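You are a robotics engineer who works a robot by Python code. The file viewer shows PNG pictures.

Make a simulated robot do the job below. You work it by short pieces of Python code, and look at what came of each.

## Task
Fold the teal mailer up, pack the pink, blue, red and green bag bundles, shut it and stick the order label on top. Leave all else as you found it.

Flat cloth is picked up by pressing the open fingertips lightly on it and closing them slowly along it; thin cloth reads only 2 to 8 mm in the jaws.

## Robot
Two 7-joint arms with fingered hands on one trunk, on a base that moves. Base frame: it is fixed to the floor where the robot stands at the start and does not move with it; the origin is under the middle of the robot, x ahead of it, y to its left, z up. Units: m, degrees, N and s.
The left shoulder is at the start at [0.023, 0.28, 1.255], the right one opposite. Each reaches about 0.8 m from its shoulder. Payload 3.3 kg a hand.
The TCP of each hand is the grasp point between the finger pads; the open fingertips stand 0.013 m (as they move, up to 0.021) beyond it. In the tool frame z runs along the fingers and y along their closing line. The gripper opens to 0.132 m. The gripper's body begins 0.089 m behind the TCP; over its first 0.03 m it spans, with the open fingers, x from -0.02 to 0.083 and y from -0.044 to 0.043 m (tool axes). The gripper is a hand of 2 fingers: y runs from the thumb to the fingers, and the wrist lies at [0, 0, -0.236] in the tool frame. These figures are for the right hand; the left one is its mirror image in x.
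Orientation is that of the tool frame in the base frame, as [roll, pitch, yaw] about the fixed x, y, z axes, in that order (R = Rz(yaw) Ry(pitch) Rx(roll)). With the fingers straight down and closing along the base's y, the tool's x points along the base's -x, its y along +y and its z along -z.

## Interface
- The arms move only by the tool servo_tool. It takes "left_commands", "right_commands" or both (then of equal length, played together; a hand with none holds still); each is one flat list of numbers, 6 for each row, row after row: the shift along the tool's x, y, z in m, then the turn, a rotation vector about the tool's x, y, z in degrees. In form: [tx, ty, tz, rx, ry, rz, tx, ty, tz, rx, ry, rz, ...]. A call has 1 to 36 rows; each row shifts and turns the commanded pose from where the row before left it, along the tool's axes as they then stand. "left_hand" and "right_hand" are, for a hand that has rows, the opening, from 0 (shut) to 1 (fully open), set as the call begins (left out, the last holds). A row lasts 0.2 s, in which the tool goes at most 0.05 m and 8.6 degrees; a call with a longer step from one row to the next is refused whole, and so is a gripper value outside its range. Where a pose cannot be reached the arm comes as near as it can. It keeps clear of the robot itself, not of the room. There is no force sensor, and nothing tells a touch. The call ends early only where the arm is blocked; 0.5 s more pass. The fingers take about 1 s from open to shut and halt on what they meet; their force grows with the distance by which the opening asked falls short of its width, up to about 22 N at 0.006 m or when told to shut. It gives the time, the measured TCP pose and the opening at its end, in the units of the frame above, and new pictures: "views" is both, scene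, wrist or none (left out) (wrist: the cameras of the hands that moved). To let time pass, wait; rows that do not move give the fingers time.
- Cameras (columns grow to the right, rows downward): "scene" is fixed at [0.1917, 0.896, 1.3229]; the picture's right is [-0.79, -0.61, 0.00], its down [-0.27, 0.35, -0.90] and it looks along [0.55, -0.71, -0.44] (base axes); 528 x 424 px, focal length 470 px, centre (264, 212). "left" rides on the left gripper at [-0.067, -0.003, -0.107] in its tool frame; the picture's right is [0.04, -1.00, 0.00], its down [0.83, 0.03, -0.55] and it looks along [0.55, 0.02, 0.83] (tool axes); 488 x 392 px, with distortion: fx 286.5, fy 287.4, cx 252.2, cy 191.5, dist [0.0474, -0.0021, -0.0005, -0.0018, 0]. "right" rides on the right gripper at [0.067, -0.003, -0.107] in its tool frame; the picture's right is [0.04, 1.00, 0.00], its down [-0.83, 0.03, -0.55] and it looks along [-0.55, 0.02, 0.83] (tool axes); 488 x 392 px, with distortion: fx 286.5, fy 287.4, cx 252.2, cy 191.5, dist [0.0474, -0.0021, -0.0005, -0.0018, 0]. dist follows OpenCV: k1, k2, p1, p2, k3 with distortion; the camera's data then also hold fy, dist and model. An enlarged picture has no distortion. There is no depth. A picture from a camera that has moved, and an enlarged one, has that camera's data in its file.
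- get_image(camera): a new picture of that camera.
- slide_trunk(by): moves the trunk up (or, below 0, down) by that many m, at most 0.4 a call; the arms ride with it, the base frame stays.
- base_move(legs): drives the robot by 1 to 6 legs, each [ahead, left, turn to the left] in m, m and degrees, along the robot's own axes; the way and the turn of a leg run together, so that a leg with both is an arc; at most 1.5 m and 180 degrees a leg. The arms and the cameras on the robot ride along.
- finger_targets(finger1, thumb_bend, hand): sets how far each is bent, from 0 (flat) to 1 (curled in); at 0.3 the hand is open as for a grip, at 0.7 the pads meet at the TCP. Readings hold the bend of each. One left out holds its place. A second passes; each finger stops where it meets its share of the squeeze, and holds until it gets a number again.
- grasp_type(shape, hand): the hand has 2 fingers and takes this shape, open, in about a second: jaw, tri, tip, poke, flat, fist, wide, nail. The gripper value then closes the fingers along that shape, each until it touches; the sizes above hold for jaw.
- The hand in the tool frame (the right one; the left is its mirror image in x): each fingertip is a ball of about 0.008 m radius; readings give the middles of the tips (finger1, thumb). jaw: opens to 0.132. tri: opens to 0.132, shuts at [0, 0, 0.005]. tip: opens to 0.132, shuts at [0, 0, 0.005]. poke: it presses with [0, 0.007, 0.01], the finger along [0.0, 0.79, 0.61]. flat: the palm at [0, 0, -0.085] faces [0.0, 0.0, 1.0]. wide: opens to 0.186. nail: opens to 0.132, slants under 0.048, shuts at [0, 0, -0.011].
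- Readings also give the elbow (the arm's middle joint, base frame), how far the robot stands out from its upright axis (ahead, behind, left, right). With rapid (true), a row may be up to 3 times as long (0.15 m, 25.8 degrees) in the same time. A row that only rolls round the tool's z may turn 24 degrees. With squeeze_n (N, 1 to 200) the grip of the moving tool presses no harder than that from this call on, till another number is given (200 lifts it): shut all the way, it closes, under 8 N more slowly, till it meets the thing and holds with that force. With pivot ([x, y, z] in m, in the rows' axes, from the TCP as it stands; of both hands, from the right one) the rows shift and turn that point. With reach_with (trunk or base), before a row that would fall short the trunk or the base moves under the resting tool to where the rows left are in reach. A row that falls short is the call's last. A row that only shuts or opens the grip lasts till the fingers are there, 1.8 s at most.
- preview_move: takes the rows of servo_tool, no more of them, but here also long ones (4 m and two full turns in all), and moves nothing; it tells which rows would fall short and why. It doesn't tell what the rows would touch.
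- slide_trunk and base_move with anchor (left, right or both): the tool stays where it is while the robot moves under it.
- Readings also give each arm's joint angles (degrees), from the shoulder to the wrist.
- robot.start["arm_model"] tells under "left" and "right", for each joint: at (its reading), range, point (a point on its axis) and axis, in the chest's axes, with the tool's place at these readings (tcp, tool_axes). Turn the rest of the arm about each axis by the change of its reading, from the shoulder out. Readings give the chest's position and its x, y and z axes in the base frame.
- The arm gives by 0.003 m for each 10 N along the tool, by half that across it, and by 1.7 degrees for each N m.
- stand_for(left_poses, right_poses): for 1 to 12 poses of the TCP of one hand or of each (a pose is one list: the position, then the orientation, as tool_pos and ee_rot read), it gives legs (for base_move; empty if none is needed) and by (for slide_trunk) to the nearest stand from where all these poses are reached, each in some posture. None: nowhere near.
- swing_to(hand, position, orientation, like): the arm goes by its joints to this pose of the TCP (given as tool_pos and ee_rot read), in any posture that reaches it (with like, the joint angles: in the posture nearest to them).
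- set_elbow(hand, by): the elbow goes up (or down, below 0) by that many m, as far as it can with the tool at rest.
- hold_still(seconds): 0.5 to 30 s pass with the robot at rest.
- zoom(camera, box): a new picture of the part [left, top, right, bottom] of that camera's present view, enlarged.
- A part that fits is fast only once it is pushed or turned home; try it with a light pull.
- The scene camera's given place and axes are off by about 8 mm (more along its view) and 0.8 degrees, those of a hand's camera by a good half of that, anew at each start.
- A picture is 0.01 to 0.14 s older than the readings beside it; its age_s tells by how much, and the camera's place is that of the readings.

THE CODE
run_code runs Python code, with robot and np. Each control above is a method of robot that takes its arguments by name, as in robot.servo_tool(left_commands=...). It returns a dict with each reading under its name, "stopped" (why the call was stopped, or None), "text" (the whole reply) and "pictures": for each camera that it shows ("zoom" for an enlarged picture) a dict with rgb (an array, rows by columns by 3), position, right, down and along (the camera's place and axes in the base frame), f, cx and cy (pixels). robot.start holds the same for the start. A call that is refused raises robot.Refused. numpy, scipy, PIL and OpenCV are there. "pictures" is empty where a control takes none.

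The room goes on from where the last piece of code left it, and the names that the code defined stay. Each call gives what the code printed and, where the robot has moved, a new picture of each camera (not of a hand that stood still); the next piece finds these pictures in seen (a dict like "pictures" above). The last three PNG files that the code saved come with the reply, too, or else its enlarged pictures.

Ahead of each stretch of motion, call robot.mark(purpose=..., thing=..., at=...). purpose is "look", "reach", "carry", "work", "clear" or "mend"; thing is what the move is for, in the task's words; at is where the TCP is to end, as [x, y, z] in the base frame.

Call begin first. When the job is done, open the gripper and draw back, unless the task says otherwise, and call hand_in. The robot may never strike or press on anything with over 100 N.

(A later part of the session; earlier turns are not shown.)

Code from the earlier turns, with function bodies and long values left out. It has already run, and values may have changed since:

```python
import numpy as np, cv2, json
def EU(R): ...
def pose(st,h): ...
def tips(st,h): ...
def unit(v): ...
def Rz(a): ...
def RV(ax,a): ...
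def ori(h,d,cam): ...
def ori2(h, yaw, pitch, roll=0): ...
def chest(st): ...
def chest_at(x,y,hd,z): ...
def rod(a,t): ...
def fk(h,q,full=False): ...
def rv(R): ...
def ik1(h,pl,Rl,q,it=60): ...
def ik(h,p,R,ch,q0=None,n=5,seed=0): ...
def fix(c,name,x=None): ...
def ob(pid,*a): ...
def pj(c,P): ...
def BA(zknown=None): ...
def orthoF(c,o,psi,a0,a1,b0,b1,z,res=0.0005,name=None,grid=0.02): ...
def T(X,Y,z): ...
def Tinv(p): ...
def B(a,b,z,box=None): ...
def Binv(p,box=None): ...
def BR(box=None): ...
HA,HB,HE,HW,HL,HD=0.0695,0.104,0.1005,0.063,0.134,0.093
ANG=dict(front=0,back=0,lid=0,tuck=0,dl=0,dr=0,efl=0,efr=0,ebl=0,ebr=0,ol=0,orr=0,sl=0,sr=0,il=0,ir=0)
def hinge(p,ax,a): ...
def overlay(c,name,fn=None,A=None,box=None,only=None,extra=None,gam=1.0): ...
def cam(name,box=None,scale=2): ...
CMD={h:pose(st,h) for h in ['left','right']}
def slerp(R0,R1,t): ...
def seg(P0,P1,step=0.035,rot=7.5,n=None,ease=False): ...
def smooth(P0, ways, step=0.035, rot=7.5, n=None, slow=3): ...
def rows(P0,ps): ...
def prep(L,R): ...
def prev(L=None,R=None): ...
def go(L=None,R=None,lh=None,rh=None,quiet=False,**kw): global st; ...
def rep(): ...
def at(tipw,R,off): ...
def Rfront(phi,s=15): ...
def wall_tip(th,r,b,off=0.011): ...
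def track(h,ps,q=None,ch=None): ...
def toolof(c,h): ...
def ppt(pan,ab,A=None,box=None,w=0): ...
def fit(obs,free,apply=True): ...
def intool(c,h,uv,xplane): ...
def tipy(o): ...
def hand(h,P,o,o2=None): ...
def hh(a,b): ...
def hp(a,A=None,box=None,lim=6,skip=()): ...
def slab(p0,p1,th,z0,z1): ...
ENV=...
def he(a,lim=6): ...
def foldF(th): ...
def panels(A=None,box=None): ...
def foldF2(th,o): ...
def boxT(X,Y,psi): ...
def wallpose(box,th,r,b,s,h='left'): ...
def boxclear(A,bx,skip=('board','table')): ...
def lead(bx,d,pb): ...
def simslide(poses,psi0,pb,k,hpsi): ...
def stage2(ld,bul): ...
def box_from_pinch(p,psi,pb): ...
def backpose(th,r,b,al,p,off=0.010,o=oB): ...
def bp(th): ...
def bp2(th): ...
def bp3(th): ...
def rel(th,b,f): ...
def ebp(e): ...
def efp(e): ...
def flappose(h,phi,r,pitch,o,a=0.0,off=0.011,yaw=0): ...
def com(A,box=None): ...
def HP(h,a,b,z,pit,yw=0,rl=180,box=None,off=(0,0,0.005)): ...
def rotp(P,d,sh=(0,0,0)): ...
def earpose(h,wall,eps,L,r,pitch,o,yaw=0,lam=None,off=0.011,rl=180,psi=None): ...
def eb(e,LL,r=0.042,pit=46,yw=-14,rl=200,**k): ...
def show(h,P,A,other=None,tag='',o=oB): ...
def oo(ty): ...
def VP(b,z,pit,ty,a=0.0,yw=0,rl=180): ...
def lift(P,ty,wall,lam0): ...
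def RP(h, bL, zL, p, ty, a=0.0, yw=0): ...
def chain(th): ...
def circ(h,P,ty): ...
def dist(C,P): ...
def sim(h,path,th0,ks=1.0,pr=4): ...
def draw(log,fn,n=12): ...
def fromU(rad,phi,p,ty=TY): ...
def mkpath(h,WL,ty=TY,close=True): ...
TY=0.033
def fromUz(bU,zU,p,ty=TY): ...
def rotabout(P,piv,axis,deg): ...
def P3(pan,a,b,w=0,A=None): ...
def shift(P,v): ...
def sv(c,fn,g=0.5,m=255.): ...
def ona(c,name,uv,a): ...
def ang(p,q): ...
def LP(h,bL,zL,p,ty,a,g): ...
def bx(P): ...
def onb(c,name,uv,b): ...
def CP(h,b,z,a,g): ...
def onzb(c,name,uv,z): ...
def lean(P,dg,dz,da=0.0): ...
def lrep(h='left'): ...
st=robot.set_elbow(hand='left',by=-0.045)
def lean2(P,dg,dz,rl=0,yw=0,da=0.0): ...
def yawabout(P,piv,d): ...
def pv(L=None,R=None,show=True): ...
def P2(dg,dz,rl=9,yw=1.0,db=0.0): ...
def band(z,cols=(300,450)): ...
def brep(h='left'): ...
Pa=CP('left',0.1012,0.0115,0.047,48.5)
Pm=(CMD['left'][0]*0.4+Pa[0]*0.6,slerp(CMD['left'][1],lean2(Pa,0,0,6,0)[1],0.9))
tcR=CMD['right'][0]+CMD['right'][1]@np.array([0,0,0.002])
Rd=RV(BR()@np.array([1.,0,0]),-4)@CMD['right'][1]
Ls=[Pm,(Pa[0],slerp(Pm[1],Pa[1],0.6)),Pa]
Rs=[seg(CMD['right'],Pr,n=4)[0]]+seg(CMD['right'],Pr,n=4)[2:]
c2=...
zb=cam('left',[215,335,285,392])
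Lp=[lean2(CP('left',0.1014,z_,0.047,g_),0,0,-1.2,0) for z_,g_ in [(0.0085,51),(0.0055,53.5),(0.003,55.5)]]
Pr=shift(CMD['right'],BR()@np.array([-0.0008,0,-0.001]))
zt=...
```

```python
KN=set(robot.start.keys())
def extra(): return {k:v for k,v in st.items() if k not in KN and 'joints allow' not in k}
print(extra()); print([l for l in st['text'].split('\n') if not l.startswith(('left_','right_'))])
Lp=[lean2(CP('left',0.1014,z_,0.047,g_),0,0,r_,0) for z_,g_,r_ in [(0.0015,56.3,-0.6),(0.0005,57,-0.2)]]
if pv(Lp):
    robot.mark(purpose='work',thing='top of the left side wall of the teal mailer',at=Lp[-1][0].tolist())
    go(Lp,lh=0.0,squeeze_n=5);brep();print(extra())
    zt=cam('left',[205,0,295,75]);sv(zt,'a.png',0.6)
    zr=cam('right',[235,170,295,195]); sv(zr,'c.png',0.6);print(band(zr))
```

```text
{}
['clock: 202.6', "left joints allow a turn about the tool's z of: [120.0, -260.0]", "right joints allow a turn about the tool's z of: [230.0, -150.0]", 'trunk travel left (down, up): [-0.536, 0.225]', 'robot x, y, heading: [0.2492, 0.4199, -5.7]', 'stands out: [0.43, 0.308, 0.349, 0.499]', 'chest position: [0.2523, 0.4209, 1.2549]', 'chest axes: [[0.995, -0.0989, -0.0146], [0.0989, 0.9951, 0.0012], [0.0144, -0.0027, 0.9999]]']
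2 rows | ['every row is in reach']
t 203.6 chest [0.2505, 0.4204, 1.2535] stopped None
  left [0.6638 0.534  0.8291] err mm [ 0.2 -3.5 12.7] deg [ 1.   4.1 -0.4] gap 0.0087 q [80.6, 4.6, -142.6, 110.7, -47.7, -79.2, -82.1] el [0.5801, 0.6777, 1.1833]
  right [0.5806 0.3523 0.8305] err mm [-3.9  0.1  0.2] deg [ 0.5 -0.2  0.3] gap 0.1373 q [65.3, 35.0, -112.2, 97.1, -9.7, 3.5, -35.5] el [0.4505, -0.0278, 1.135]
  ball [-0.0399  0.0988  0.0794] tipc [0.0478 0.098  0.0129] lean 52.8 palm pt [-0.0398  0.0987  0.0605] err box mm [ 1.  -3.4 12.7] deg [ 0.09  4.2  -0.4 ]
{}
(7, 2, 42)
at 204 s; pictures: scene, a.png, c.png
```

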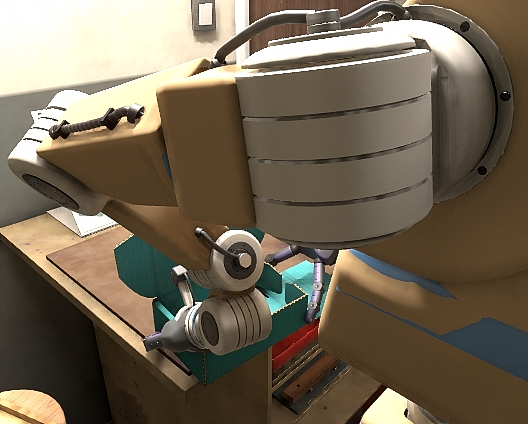

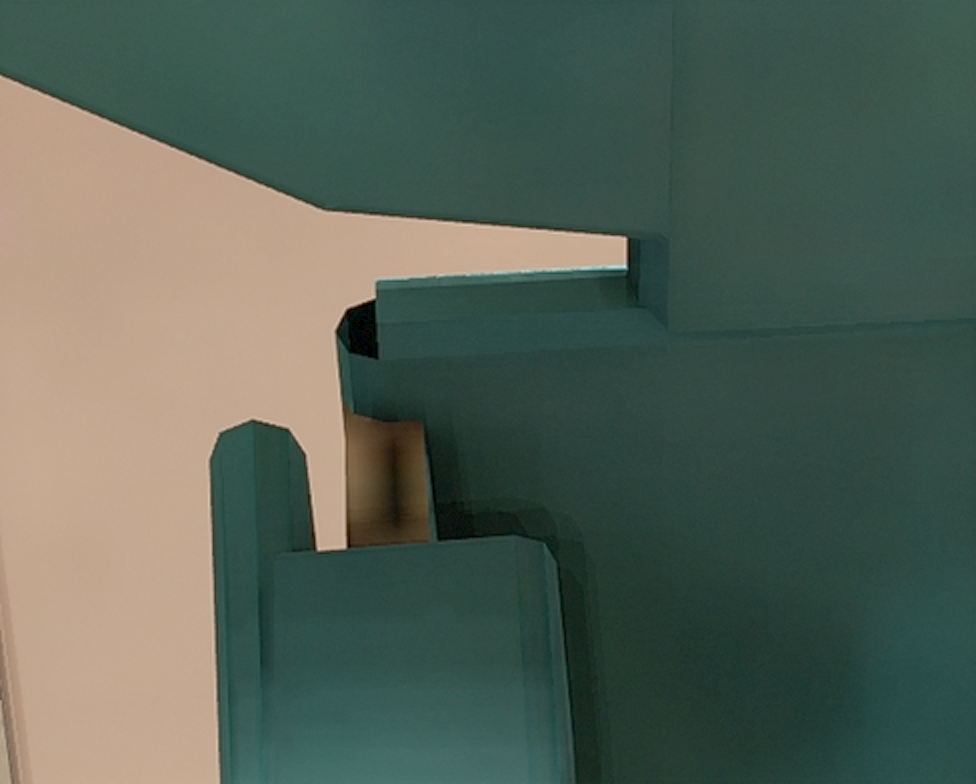

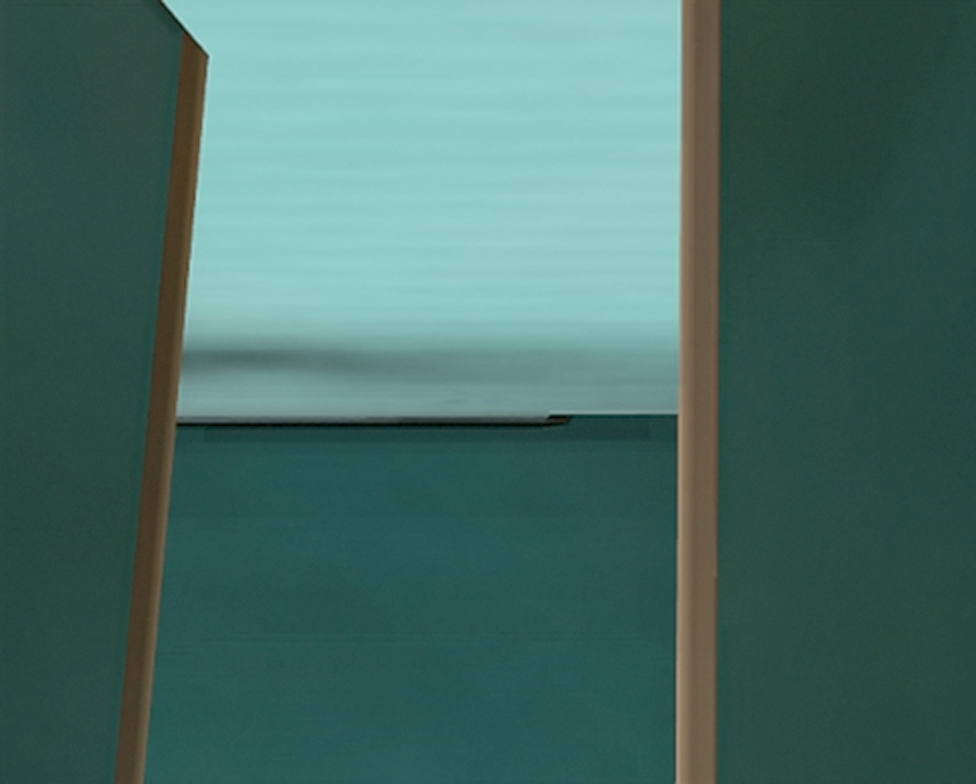

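```python
Lp=[CP('left',0.1018,0.005,0.047,54),CP('left',0.1022,0.012,0.046,49),CP('left',0.1022,0.017,0.044,46)]
if pv(Lp):
    robot.mark(purpose='clear',thing='left side wall of the teal mailer',at=Lp[-1][0].tolist())
    go(Lp,lh=0.2,squeeze_n=12);brep();print(extra())
    zt=cam('left',[205,20,295,95]);sv(zt,'a.png',0.6)
    zr=cam('right',[235,170,295,195]); sv(zr,'c.png',0.6);print(band(zr))
```

```text
3 rows | ['every row is in reach']
t 204.8 chest [0.2542, 0.42, 1.2552] stopped None
  left [0.6612 0.5382 0.8345] err mm [-0.2 -0.6  0.8] deg [ 0.1 -0.1  0. ] gap 0.0269 q [82.9, 9.5, -136.0, 113.9, -50.6, -71.0, -86.4] el [0.5854, 0.6983, 1.1973]
  right [0.5838 0.3522 0.8322] err mm [-0.7  0.   1.9] deg [ 0.3 -0.1  0.2] gap 0.1379 q [65.3, 35.1, -112.1, 97.5, -9.6, 3.1, -35.4] el [0.4513, -0.0244, 1.1373]
  ball [-0.0353  0.1014  0.0941] tipc [0.0439 0.1016 0.0178] lean 46.1 palm pt [-0.0374  0.1014  0.0753] err box mm [-0.1 -0.6  0.8] deg [ 0.14 -0.1   0.01]
{}
(12, 2, 50)
at 205 s; pictures: scene, left, a.png, c.png
```

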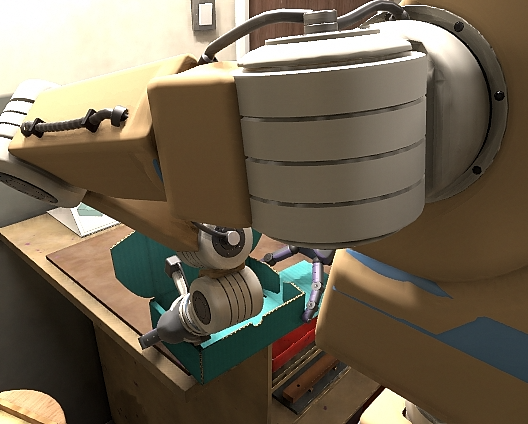

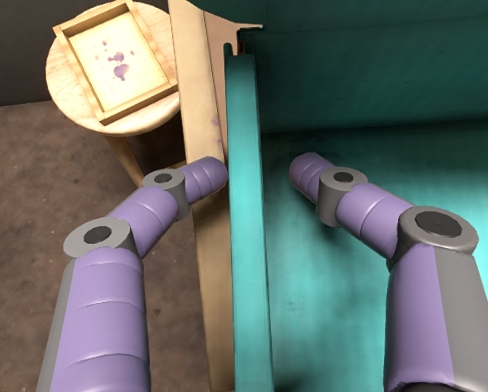

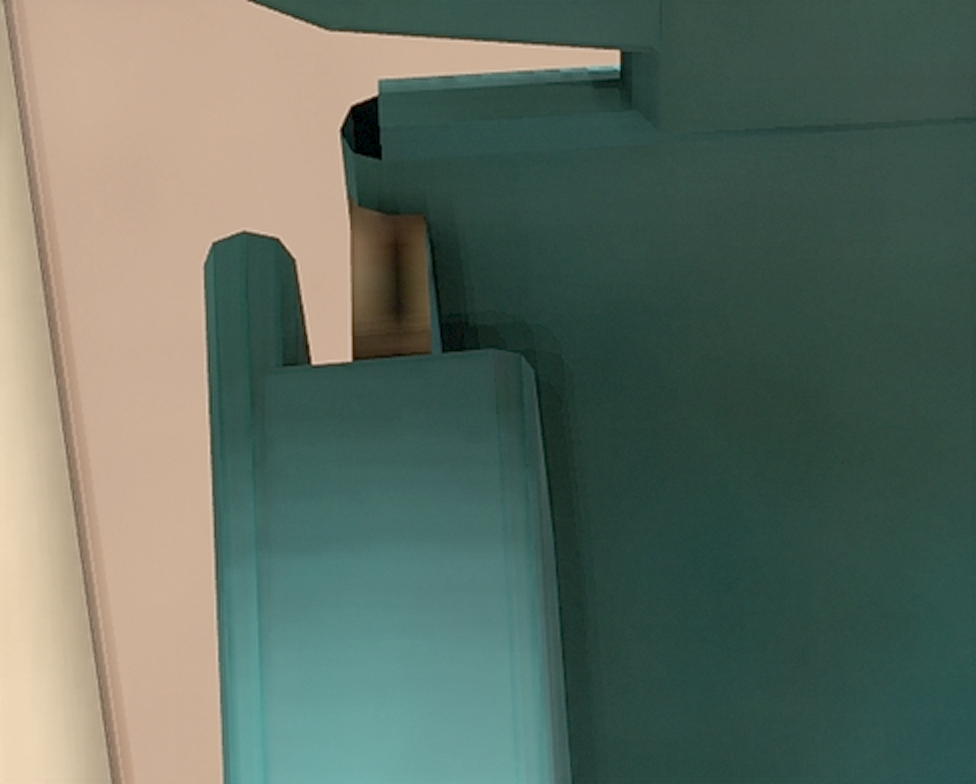

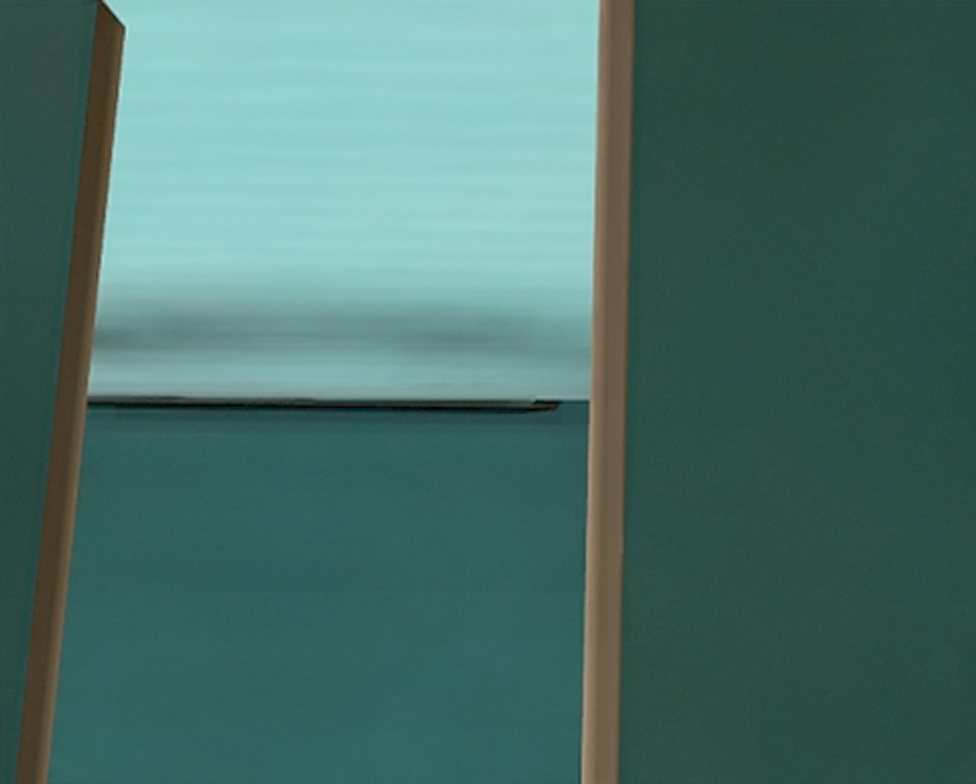

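```python
tcR=CMD['right'][0]
Rs=[shift(CMD['right'],BR()@np.array([0,-0.001,0.003])),at(tcR+BR()@np.array([0,-0.006,0.012]),RV(BR()@np.array([1.,0,0]),-4)@CMD['right'][1],[0,0,0])]
if pv(None,Rs):
    robot.mark(purpose='clear',thing='front and back walls of the teal mailer',at=Rs[-1][0].tolist())
    go(None,Rs,rh=0.95,squeeze_n=200)
    zt=cam('left',[205,20,295,95]);sv(zt,'a.png',0.6)
    zr=cam('right',[235,180,295,215]); sv(zr,'c.png',0.6)
    c2=cam('left');c3=cam('right');z3=cam('scene',[135,240,335,400]);sv(z3,'b.png',0.6)
```

```text
2 rows | ['every row is in reach']
t 205.6 chest [0.2543, 0.4201, 1.2553] stopped None
  left [0.6614 0.5382 0.8346] err mm [-0.  -0.6  0.9] deg [ 0.1 -0.1  0. ] gap 0.0262 q [82.9, 9.4, -136.1, 113.9, -50.5, -71.0, -86.4] el [0.5854, 0.6983, 1.1973]
  right [0.5811 0.3477 0.8439] err mm [-2.1  1.4  1.6] deg [ 0.5 -0.1 -0. ] gap 0.1773 q [69.3, 35.7, -111.9, 102.0, -14.8, -0.9, -31.5] el [0.4563, -0.0285, 1.1534]
at 206 s; pictures: scene, right, a.png, c.png, b.png
```

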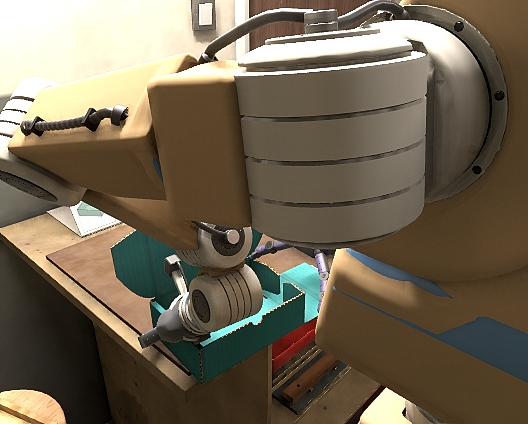

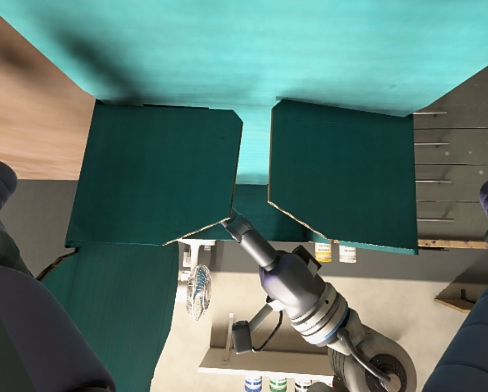

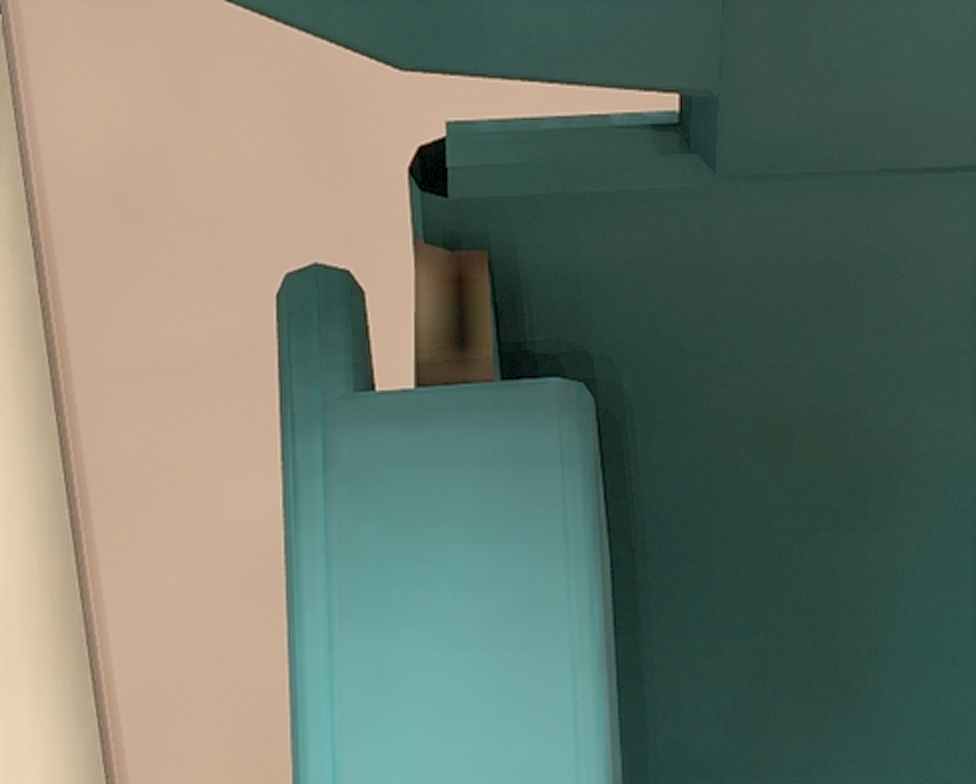

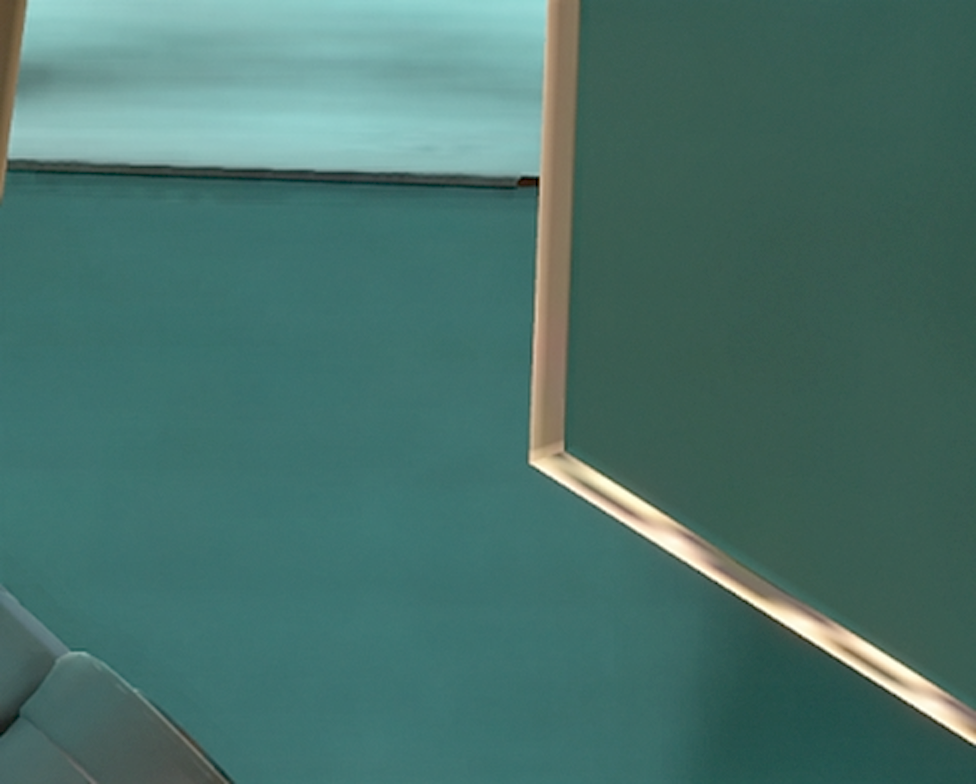

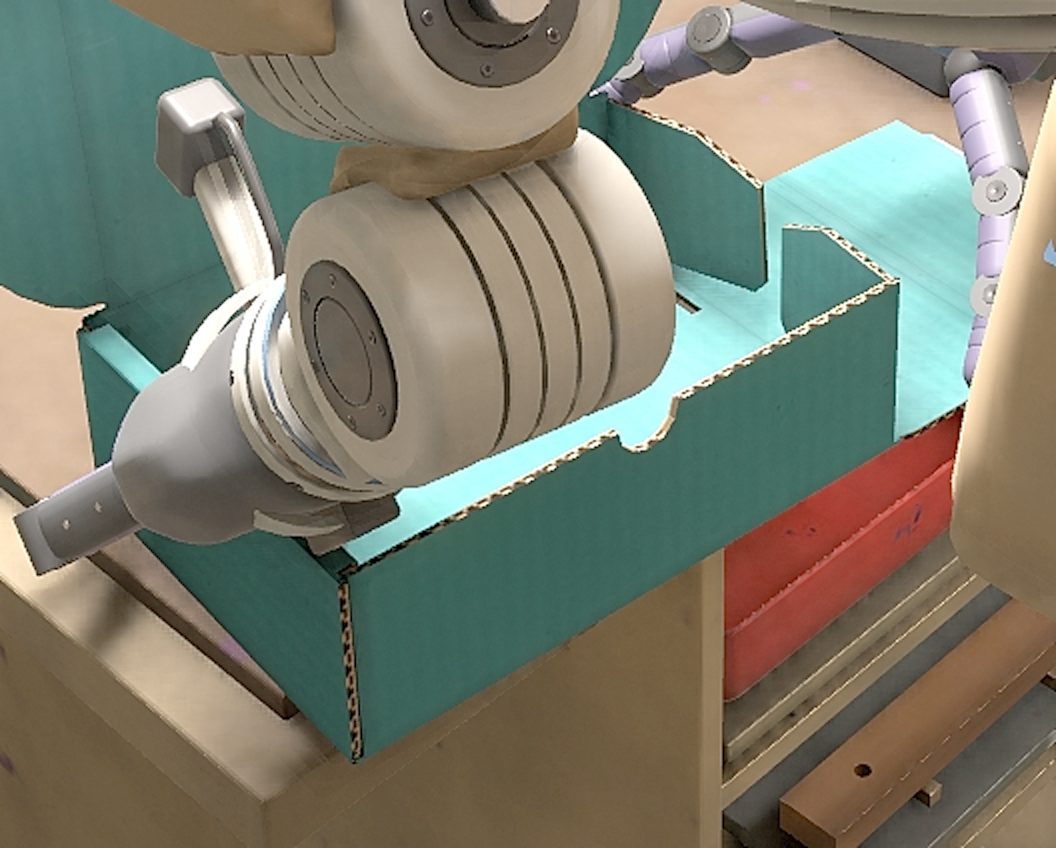

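```python
ANG.update(front=88,back=86,ol=89,sl=90,il=90,roll=0,efr=80,ebr=80)
obs=[('left',zt,(446,122),'back',(HA+0.0635,HE,-0.003)),('left',zt,(317,264),'ol',(0.0705,0.1675,-0.0015)),
('scene',z3,(356,761),'base',(-0.0705,0.104,-0.002)),('scene',z3,(81,331),'ol',(0.0705,0.1675,-0.003)),('scene',z3,(898,283),'front',(-HA-HW,-HE,-0.0015)),('scene',z3,(897,440),'front',(-HA,-HE,-0.003)),('scene',z3,(343,582),'ol',(-0.0705,0.1675,-0.0015)),
('scene',z3,(898,121),'ir',(0.0635,-0.235,0.0)),
('right',c3,(286,208),'base',(0.051,-0.0954)),('right',c3,(834,508),'front',(-HA-0.063,-HE-0.0015,-0.003)),('right',c3,(828,230),'front',(-HA-0.003,-HE-0.0015,-0.003)),('right',c3,(194,200),'back',(HA+0.003,-HE-0.0015,-0.003)),('right',c3,(131,493),'back',(HA+0.063,-HE-0.0015,-0.003))]
fit(obs,['x','y','psi','front','back','ol'])
overlay(z3,'scene','b.png',gam=0.6);overlay(c3,'right','c.png',gam=0.6)
print({k:(np.round(v[0],3),np.round(v[2],3)) for k,v in ENV.items()})
for b_ in (-0.1,-0.15,-0.2,-0.24): print(b_,[round(Tinv(B(a_,b_,0))[0],3) for a_ in (-0.07,-0.04,0)])
```

```text
delta {'x': np.float64(4.6), 'y': np.float64(2.1), 'psi': np.float64(0.2), 'front': np.float64(3.3), 'back': np.float64(0.9), 'ol': np.float64(1.1)} res mm [-0.3  1.4  0.3  0.5  0.1  0.8 -0.6 -0.8  1.  -1.6  1.1  1.8 -0.2 -0.3  2.9  0.3  0.   2.6 -0.1 -0.2 -1.   1.3 -4.2  1.5 -0.6 -0.4]
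{'c': array([0.6045, 0.4498]), 'psi': np.float64(-12.227630964758175)} [ 0.0238 -0.1091  0.    ] {'front': 91.3, 'back': 86.9, 'lid': 1.9, 'efl': 90.0, 'efr': 80.0, 'ebl': 90.0, 'ebr': 80.0, 'ol': 90.1, 'sl': 90.0, 'il': 90.0, 'dz': 0.0}
{'board': (array([0.797, 0.209, 0.805]), array([0.239, 0.33 , 0.005])), 'table': (array([0.897, 0.199, 0.785]), array([0.356, 0.352, 0.015])), 'printer': (array([0.651, 0.118, 0.848]), array([0.056, 0.058, 0.038])), 'pink': (array([ 0.631, -0.033,  0.862]), array([0.074, 0.004, 0.052])), 'blue': (array([0.739, 0.043, 0.862]), array([0.074, 0.004, 0.052])), 'green': (array([ 0.756, -0.037,  0.862]), array([0.074, 0.004, 0.052])), 'red': (array([0.873, 0.063, 0.862]), array([0.074, 0.004, 0.052])), 'black': (array([ 0.846, -0.046,  0.862]), array([0.074, 0.004, 0.052])), 'purple': (array([ 0.937, -0.054,  0.862]), array([0.074, 0.004, 0.052])), 'card': (array([1.09 , 0.202, 0.925]), array([0.216, 0.02 , 0.125])), 'label': (array([0.625, 0.12 , 0.886]), array([0.057, 0.038, 0.002]))}
-0.1 [np.float64(-0.057), np.float64(-0.027), np.float64(0.012)]
-0.15 [np.float64(-0.063), np.float64(-0.033), np.float64(0.007)]
-0.2 [np.float64(-0.069), np.float64(-0.039), np.float64(0.001)]
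-0.24 [np.float64(-0.073), np.float64(-0.044), np.float64(-0.004)]
at 206 s; pictures: b.png, c.png
```

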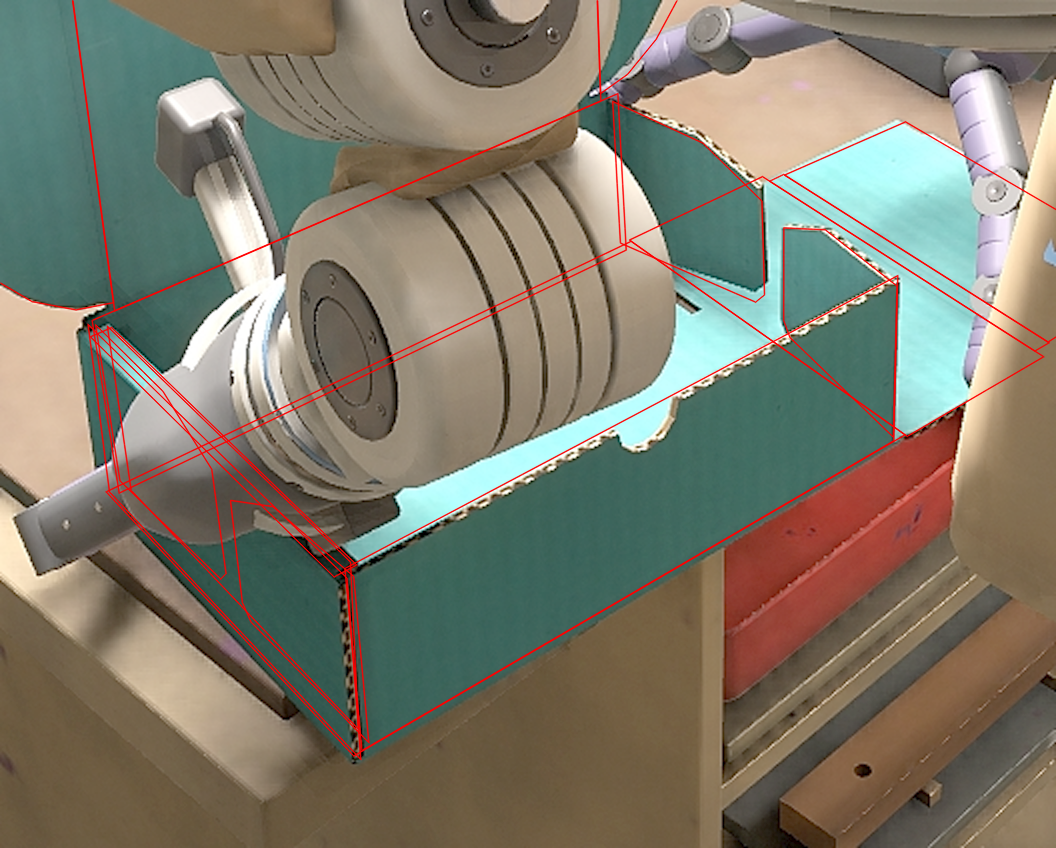

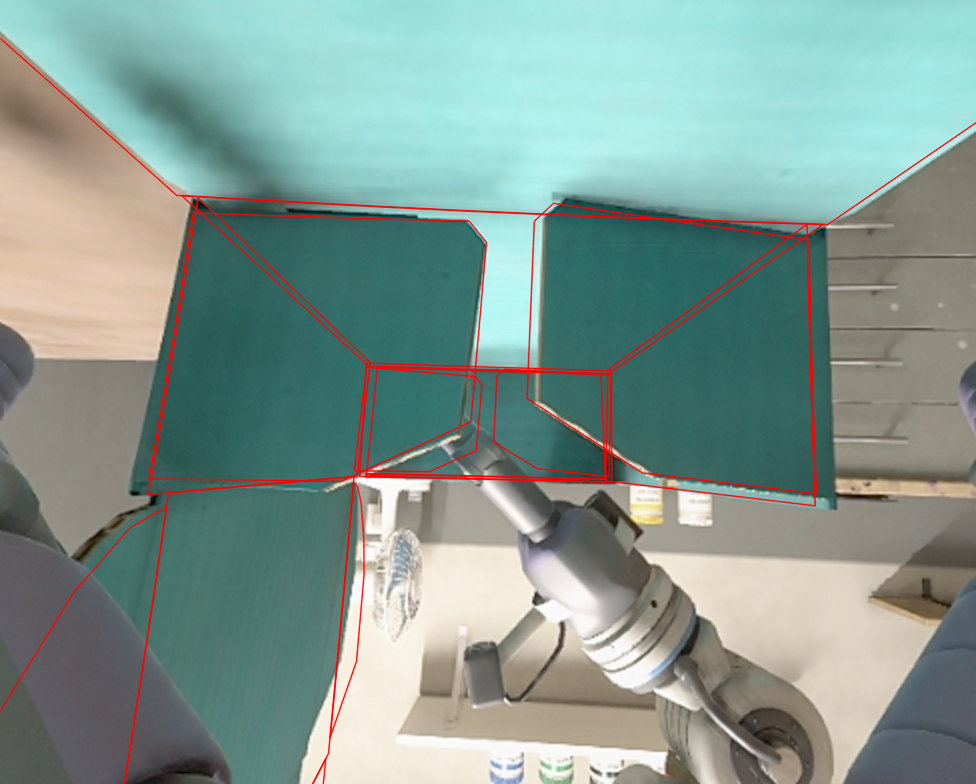

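```python
def ow(ty): return (ty-0.0082)/0.093
def chk(h,Ps,os_,A=None,lim=4,elim=10,skip=()):
    os_=np.broadcast_to(os_,len(Ps)) if np.ndim(os_)==0 else os_
    for i,(P,o) in enumerate(zip(Ps,os_)):
        a=hand(h,P,o);r1=hp(a,A or ANG,lim=lim,skip=skip);r2=he(a,lim=elim)
        if r1 or r2: print('  ',h,i,r1,r2)
print(fromU(0.11,0,16),TY)
# left
L1=smooth(CMD['left'],[CP('left',0.1005,0.05,0.034,38),CP('left',0.1005,0.084,0.022,24)],step=0.025,rot=7.5,slow=0)
Ppin=HP('left',0.015,0.024,0.002,70,0,180)
Pab=HP('left',0.015,0.030,0.045,72,0,180)
Pmid=(B(0.014,0.060,0.094),slerp(L1[-1][1],Pab[1],0.55))
L2=smooth(L1[-1],[Pmid,Pab,HP('left',0.015,0.025,0.014,70,0,180)],step=0.03,rot=8,slow=1)+[HP('left',0.015,0.024,0.007,70,0,180),Ppin]
print(len(L1),len(L2));chk('left',L1,0.2);chk('left',L2,0.3)
# right
R1=smooth(CMD['right'],[HP('right',-0.006,-0.135,0.05,50,0,180),HP('right',-0.02,-0.17,0.066,52,0,190)],step=0.03,rot=7.5,slow=0)
def RU(bU,zU,p,a,yw=0): return RP('right',bU+2*TY*np.sin(np.radians(p)),zU-2*TY*np.cos(np.radians(p)),p,TY,a,yw)
R2=smooth(R1[-1],[HP('right',-0.055,-0.235,0.062,42,0,228),RU(0.262,0.015,20,-0.072),RU(0.252,-0.030,12,-0.066),RU(0.222,-0.030,12,-0.046)],step=0.035,rot=8,slow=1)
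print(len(R1),len(R2));chk('right',R1,1.34);chk('right',R2,np.interp(np.arange(len(R2)),[0,1,6],[1.34,1.3,0.376]))
pv(L1+L2,R1+R2)
ch=chest(st)
for P in [R2[-1],RP('right',0.1148,0.052,16,TY,-0.02),RP('right',0.1148,0.043,88,TY,-0.02)]: print(ik('right',P[0],P[1],ch,q0=[60,35,-110,95,-10,0,50],n=3))
```

```text
(np.float64(0.23108951606065395), np.float64(-0.05959822514817577), 16) 0.033
4 16
   left 9 [('lid', 'th l0', 2)] []
   left 10 [('lid', 'th l0', -1)] []
   left 11 [('lid', 'th l0', -3)] []
   left 12 [('back', 'th l1', 2), ('lid', 'th l0', -4)] []
   left 13 [('back', 'th l0', -4), ('lid', 'th l0', -4)] [('board', 'f1 tip', 9)]
   left 14 [('base', 'f1 tip', -1), ('back', 'th l0', -5), ('lid', 'th l0', -2)] [('board', 'f1 tip', 2)]
   left 15 [('base', 'f1 tip', -6), ('back', 'th l0', -5), ('lid', 'th l0', 0)] [('board', 'f1 tip', -3), ('table', 'f1 tip', 7)]
3 14
   right 13 [] [('table', 'cam', 6)]
20 rows | ['every row is in reach']
(54, array([ 27,  39, -87,  56,  -5,  59,  24]), array([ 0.33, -0.03,  1.04]))
(43, array([ 38,  46, -78, 101, -16,  18,  38]), array([ 0.36, -0.06,  1.08]))
(14, array([  91,   -9, -113,   86,  -65,    1,  102]), array([0.53, 0.18, 1.24]))
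at 206 s; pictures: scene
```

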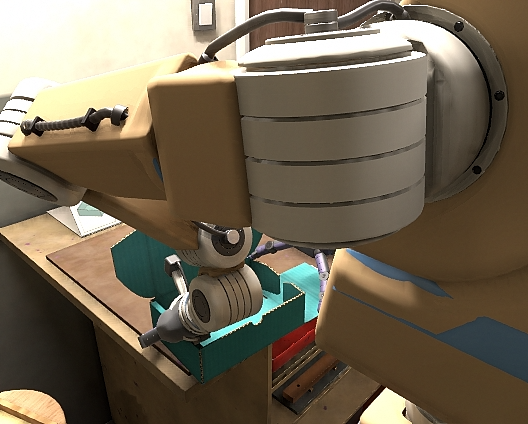

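```python
Ppin=HP('left',0.002,0.024,0.002,70,0,180)
Pab=HP('left',0.0,0.030,0.045,72,0,180)
Pmid=(B(0.004,0.060,0.094),slerp(L1[-1][1],Pab[1],0.55))
L2=smooth(L1[-1],[Pmid,Pab,HP('left',0.002,0.025,0.014,70,0,180)],step=0.03,rot=8,slow=1)+[HP('left',0.002,0.024,0.007,70,0,180),Ppin]
chk('left',L2[:-2],0.2)
R2=smooth(R1[-1],[HP('right',-0.055,-0.235,0.062,42,0,228),RU(0.262,0.015,20,-0.072),RU(0.252,-0.030,12,-0.066),RU(0.222,-0.030,12,-0.050)],step=0.035,rot=8,slow=2,n=len(L2))
chk('right',R2,np.interp(np.arange(len(R2)),[0,1,6],[1.34,1.3,0.376]))
R1=R1+[R1[-1]]*0
R1=smooth(CMD['right'],[HP('right',-0.006,-0.135,0.05,50,0,180),R1[-1]],slow=0,n=len(L1))
if pv(L1+L2,R1+R2):
    robot.mark(purpose='reach',thing='right side flap of the teal mailer',at=R2[-1][0].tolist())
    go(L1,R1,quiet=True);print(extra())
    go(L2,R2,rh=ow(TY));print(extra())
    c2=cam('left');c3=cam('right');overlay(c2,'left','l.png',gam=0.6);overlay(c3,'right','r.png',gam=0.6)
    for h in ['left','right']: print(h,[np.round(Binv(t),4) for t in tips(st,h)])
```

```text
left 13 [] [('board', 'f1 tip', 9)]
20 rows | ['every row is in reach']
{}
t 210.7 chest [0.2508, 0.4208, 1.2547] stopped None
  left [0.6117 0.4723 0.8265] err mm [-0.2 -2.2  6.6] deg [-0.  -0.6  0.2] gap 0.0301 q [76.1, 22.3, -101.8, 92.3, -55.1, -5.0, -30.2] el [0.5738, 0.7577, 1.181]
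  right [0.5043 0.2333 0.7526] err mm [-1.8  1.4  0.6] deg [ 0.1 -0.1  0.2] gap 0.048 q [28.9, 39.7, -97.8, 56.8, 13.7, 58.9, 37.0] el [0.3351, -0.0327, 1.0408]
{}
left [array([-0.0204,  0.0222,  0.0097]), array([0.0232, 0.0225, 0.0102])]
right [array([-0.0516, -0.221 , -0.0303]), array([-0.0529, -0.235 , -0.0938])]
at 211 s; pictures: scene, right, left, l.png, r.png
```

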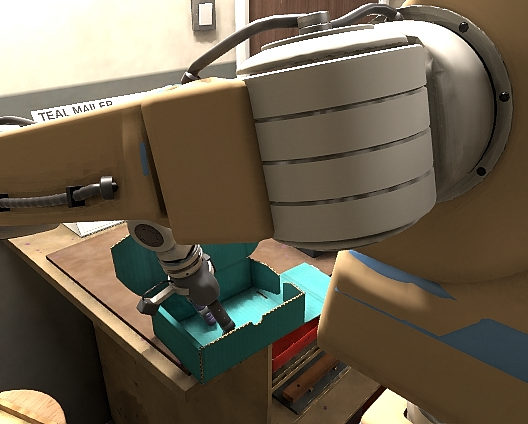

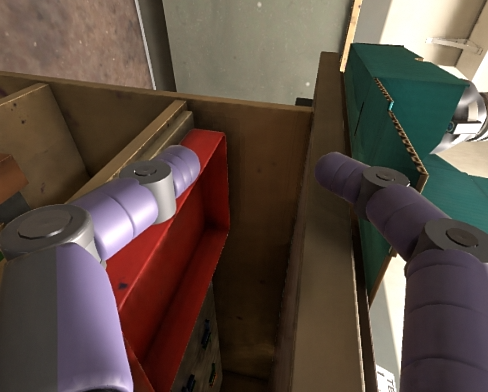

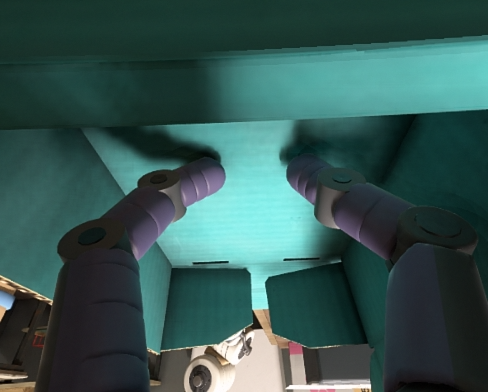

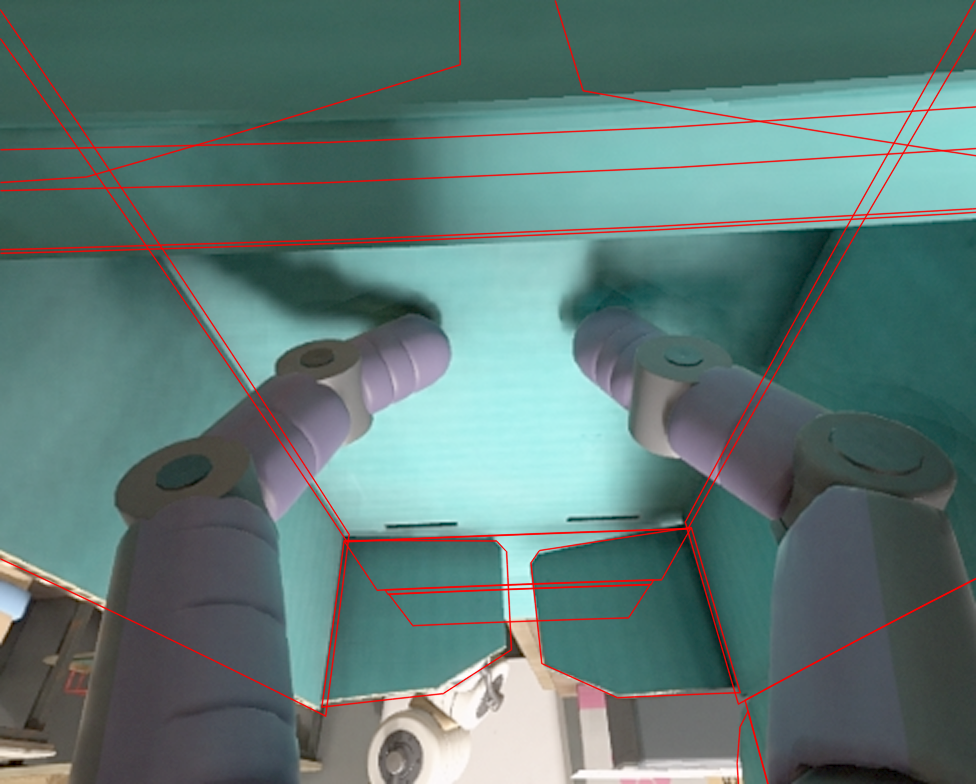

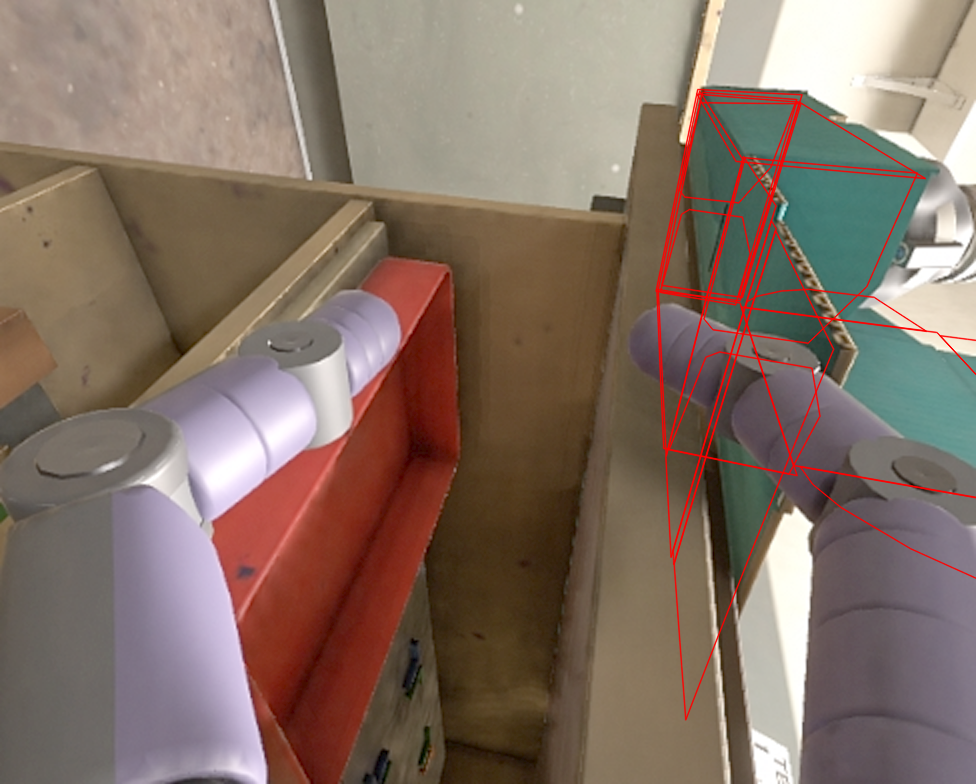

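```python
ways=[]
for phi,rad,p_,a_ in [(0,0.116,13,-0.050),(20,0.115,15,-0.050),(40,0.114,16,-0.048),(58,0.112,16,-0.040),(76,0.111,16,-0.024)]:
    bL,zL,_=fromU(rad,phi,p_);ways.append(RP('right',bL,zL,p_,TY,a_))
Rup=RP('right',0.1152,0.047,17,TY,-0.014)
R3=smooth(CMD['right'],ways+[Rup],step=0.02,rot=7,slow=2)
R4=[RP('right',0.1150,zL,p_,TY,-0.014) for zL,p_ in zip(np.linspace(0.047,0.044,11)[1:],np.linspace(17,84,11)[1:])]
print(len(R3),len(R4))
chk('right',R3+R4,0.376,skip=('or','sr','ir'),elim=6)
al=hand('left',CMD['left'],0.2);print([hh(hand('right',P,0.376),al) for P in R4[-3:]])
den=[q for a_,b_ in zip([CMD['right']]+(R3+R4)[:-1],R3+R4) for q in seg(a_,b_,n=3)]
k=3*len(R3)-1
log=sim('right',[(P,TY) for P in den[k:]],[90,0,0],pr=5)
pv(None,R3+R4)
```

```text
13 10
   right 11 [('efr', 'th tip', 2)] []
   right 12 [('efr', 'th tip', -4)] []
   right 13 [('efr', 'th tip', -5)] []
   right 14 [('efr', 'th tip', -5)] []
   right 15 [('efr', 'th tip', -5)] []
   right 16 [('efr', 'th tip', -5)] []
   right 17 [('efr', 'th tip', -5)] []
   right 18 [('efr', 'th tip', -5)] []
   right 19 [('efr', 'th tip', -5)] []
   right 20 [('efr', 'th tip', -5)] []
   right 21 [('efr', 'th tip', -5)] []
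   right 22 [('efr', 'th tip', -5)] []
[(74, 'f1 l0', 'cam'), (67, 'f1 l0', 'cam'), (62, 'f1 l0', 'cam')]
0 [89. -6. 10.] psi 3 ['f1 l2', 'f1 l2', 'f1 l2', 'f1 l2', 'f1 tip', 'th tip'] pen -10.4 tip [0.103 0.13 ]
5 [ 89. -51.  60.] psi 8 ['f1 l1', 'f1 l1', 'f1 l1', 'f1 l2', 'f1 l2', 'th tip'] pen -10.0 tip [0.103 0.127]
10 [ 90. -47.  49.] psi 2 ['f1 l1'] pen 0.0 tip [0.107 0.128]
15 [ 89. -14.  28.] psi 13 ['f1 l1', 'th tip'] pen -0.0 tip [0.093 0.128]
20 [89. -6. 35.] psi 28 ['f1 l1', 'th tip'] pen -0.0 tip [0.078 0.123]
25 [90. -0. 40.] psi 40 [] pen 0.0 tip [0.065 0.116]
30 [90. -0. 40.] psi 40 [] pen 0.0 tip [0.065 0.116]
23 rows | ['every row is in reach']
at 211 s; pictures: scene
```

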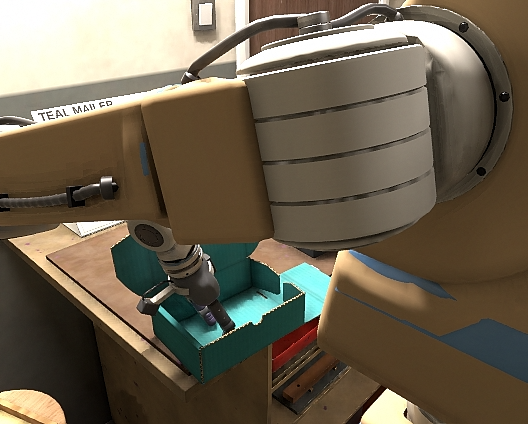

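```python
den=[q for a_,b_ in zip([CMD['right']]+(R3+R4)[:-1],R3+R4) for q in seg(a_,b_,n=4)]
log=sim('right',[(P,TY) for P in den],[0,0,0],ks=6,pr=7);draw(log,'a.png')
```

```text
0 [0. 0. 0.] psi -90 [] pen 0.0 tip [ 0.236 -0.002]
7 [12.  1.  1.] psi -76 ['f1 l1'] pen 0.0 tip [0.232 0.029]
14 [25.  2.  2.] psi -61 ['f1 l2'] pen 0.0 tip [0.221 0.058]
21 [39.  3.  3.] psi -45 ['f1 tip'] pen 0.0 tip [0.202 0.086]
28 [54.  4.  3.] psi -28 ['f1 tip'] pen -0.0 tip [0.174 0.11 ]
35 [69.  5.  4.] psi -12 ['f1 tip'] pen 0.0 tip [0.142 0.124]
42 [83.  6.  5.] psi 5 ['f1 tip'] pen 0.0 tip [0.107 0.129]
49 [90. 10.  9.] psi 19 ['f1 tip'] pen -0.0 tip [0.083 0.126]
56 [90. 19. 17.] psi 36 ['f1 tip'] pen -0.0 tip [0.066 0.118]
63 [90. 29. 25.] psi 54 ['f1 tip'] pen -0.0 tip [0.051 0.104]
70 [90. 39. 33.] psi 72 ['f1 tip'] pen -0.0 tip [0.042 0.086]
77 [90. 47. 42.] psi 89 ['f1 tip'] pen 0.0 tip [0.038 0.068]
84 [90. 55. 50.] psi 104 ['f1 tip'] pen -0.0 tip [0.039 0.051]
91 [90. 61. 57.] psi 118 ['f1 tip'] pen -0.0 tip [0.044 0.037]
at 211 s; pictures: a.png
```

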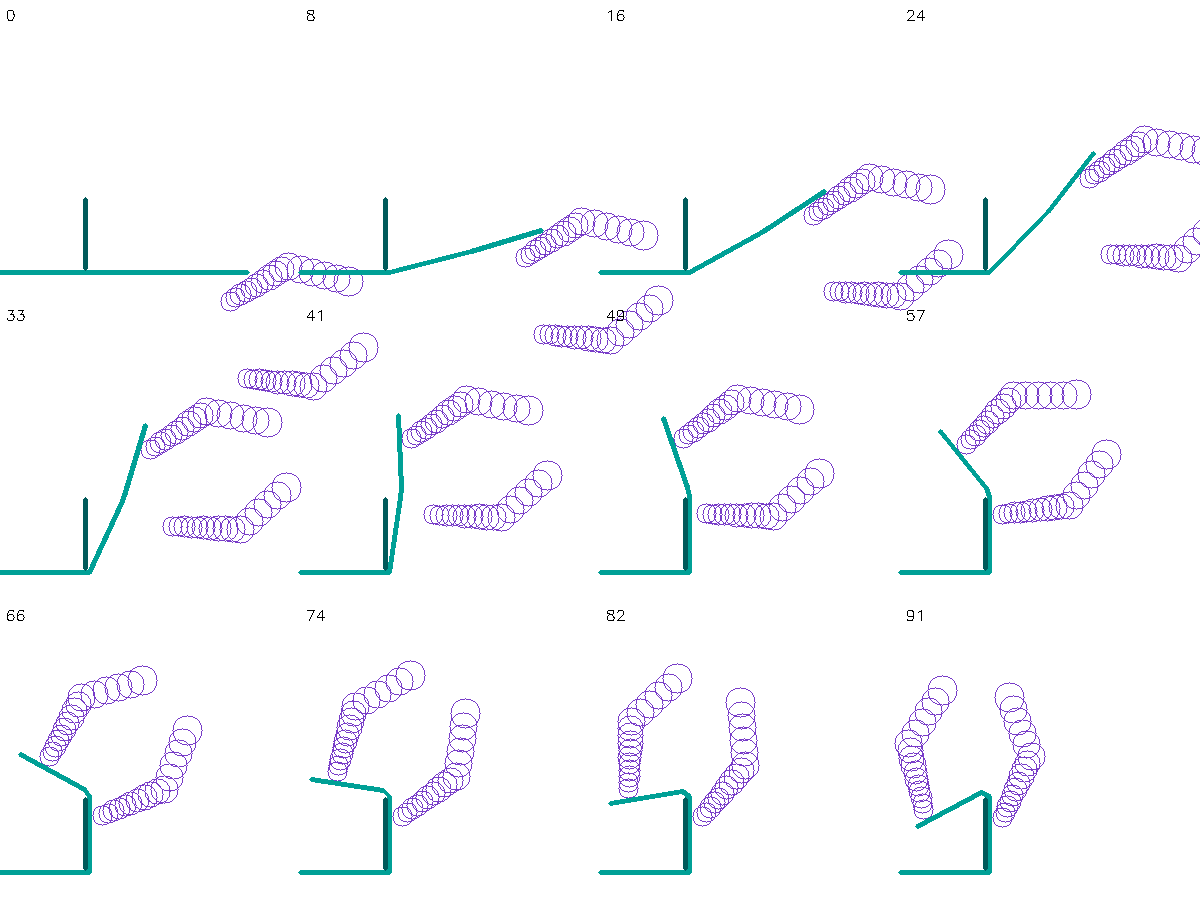

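```python
robot.mark(purpose='work',thing='right side flap of the teal mailer',at=R3[-1][0].tolist())
go(None,R3);print(extra())
A2=dict(ANG,orr=89,sr=12,ir=10,efr=90,ebr=90)
c2=cam('left');c3=cam('right');overlay(c2,'left','l.png',gam=0.6,A=A2,only=['base','front','back','or','sr','ir']);overlay(c3,'right','r.png',gam=0.6,A=A2,only=['base','front','back','or','sr','ir'])
```

```text
t 213.8 chest [0.2525, 0.421, 1.2538] stopped None
  left [0.6131 0.4698 0.8284] err mm [ 1.2 -4.7  8.5] deg [-0.2 -0.6  0.1] gap 0.0286 q [76.2, 22.3, -101.7, 92.4, -55.0, -5.1, -30.3] el [0.5738, 0.7577, 1.181]
  right [0.565  0.3451 0.894 ] err mm [-2.4  0.2  0.8] deg [0.4 0.  0.1] gap 0.05 q [53.5, 45.9, -103.2, 101.1, 2.0, 19.1, 46.4] el [0.3924, -0.0661, 1.1151]
{}
at 214 s; pictures: scene, right, l.png, r.png
```

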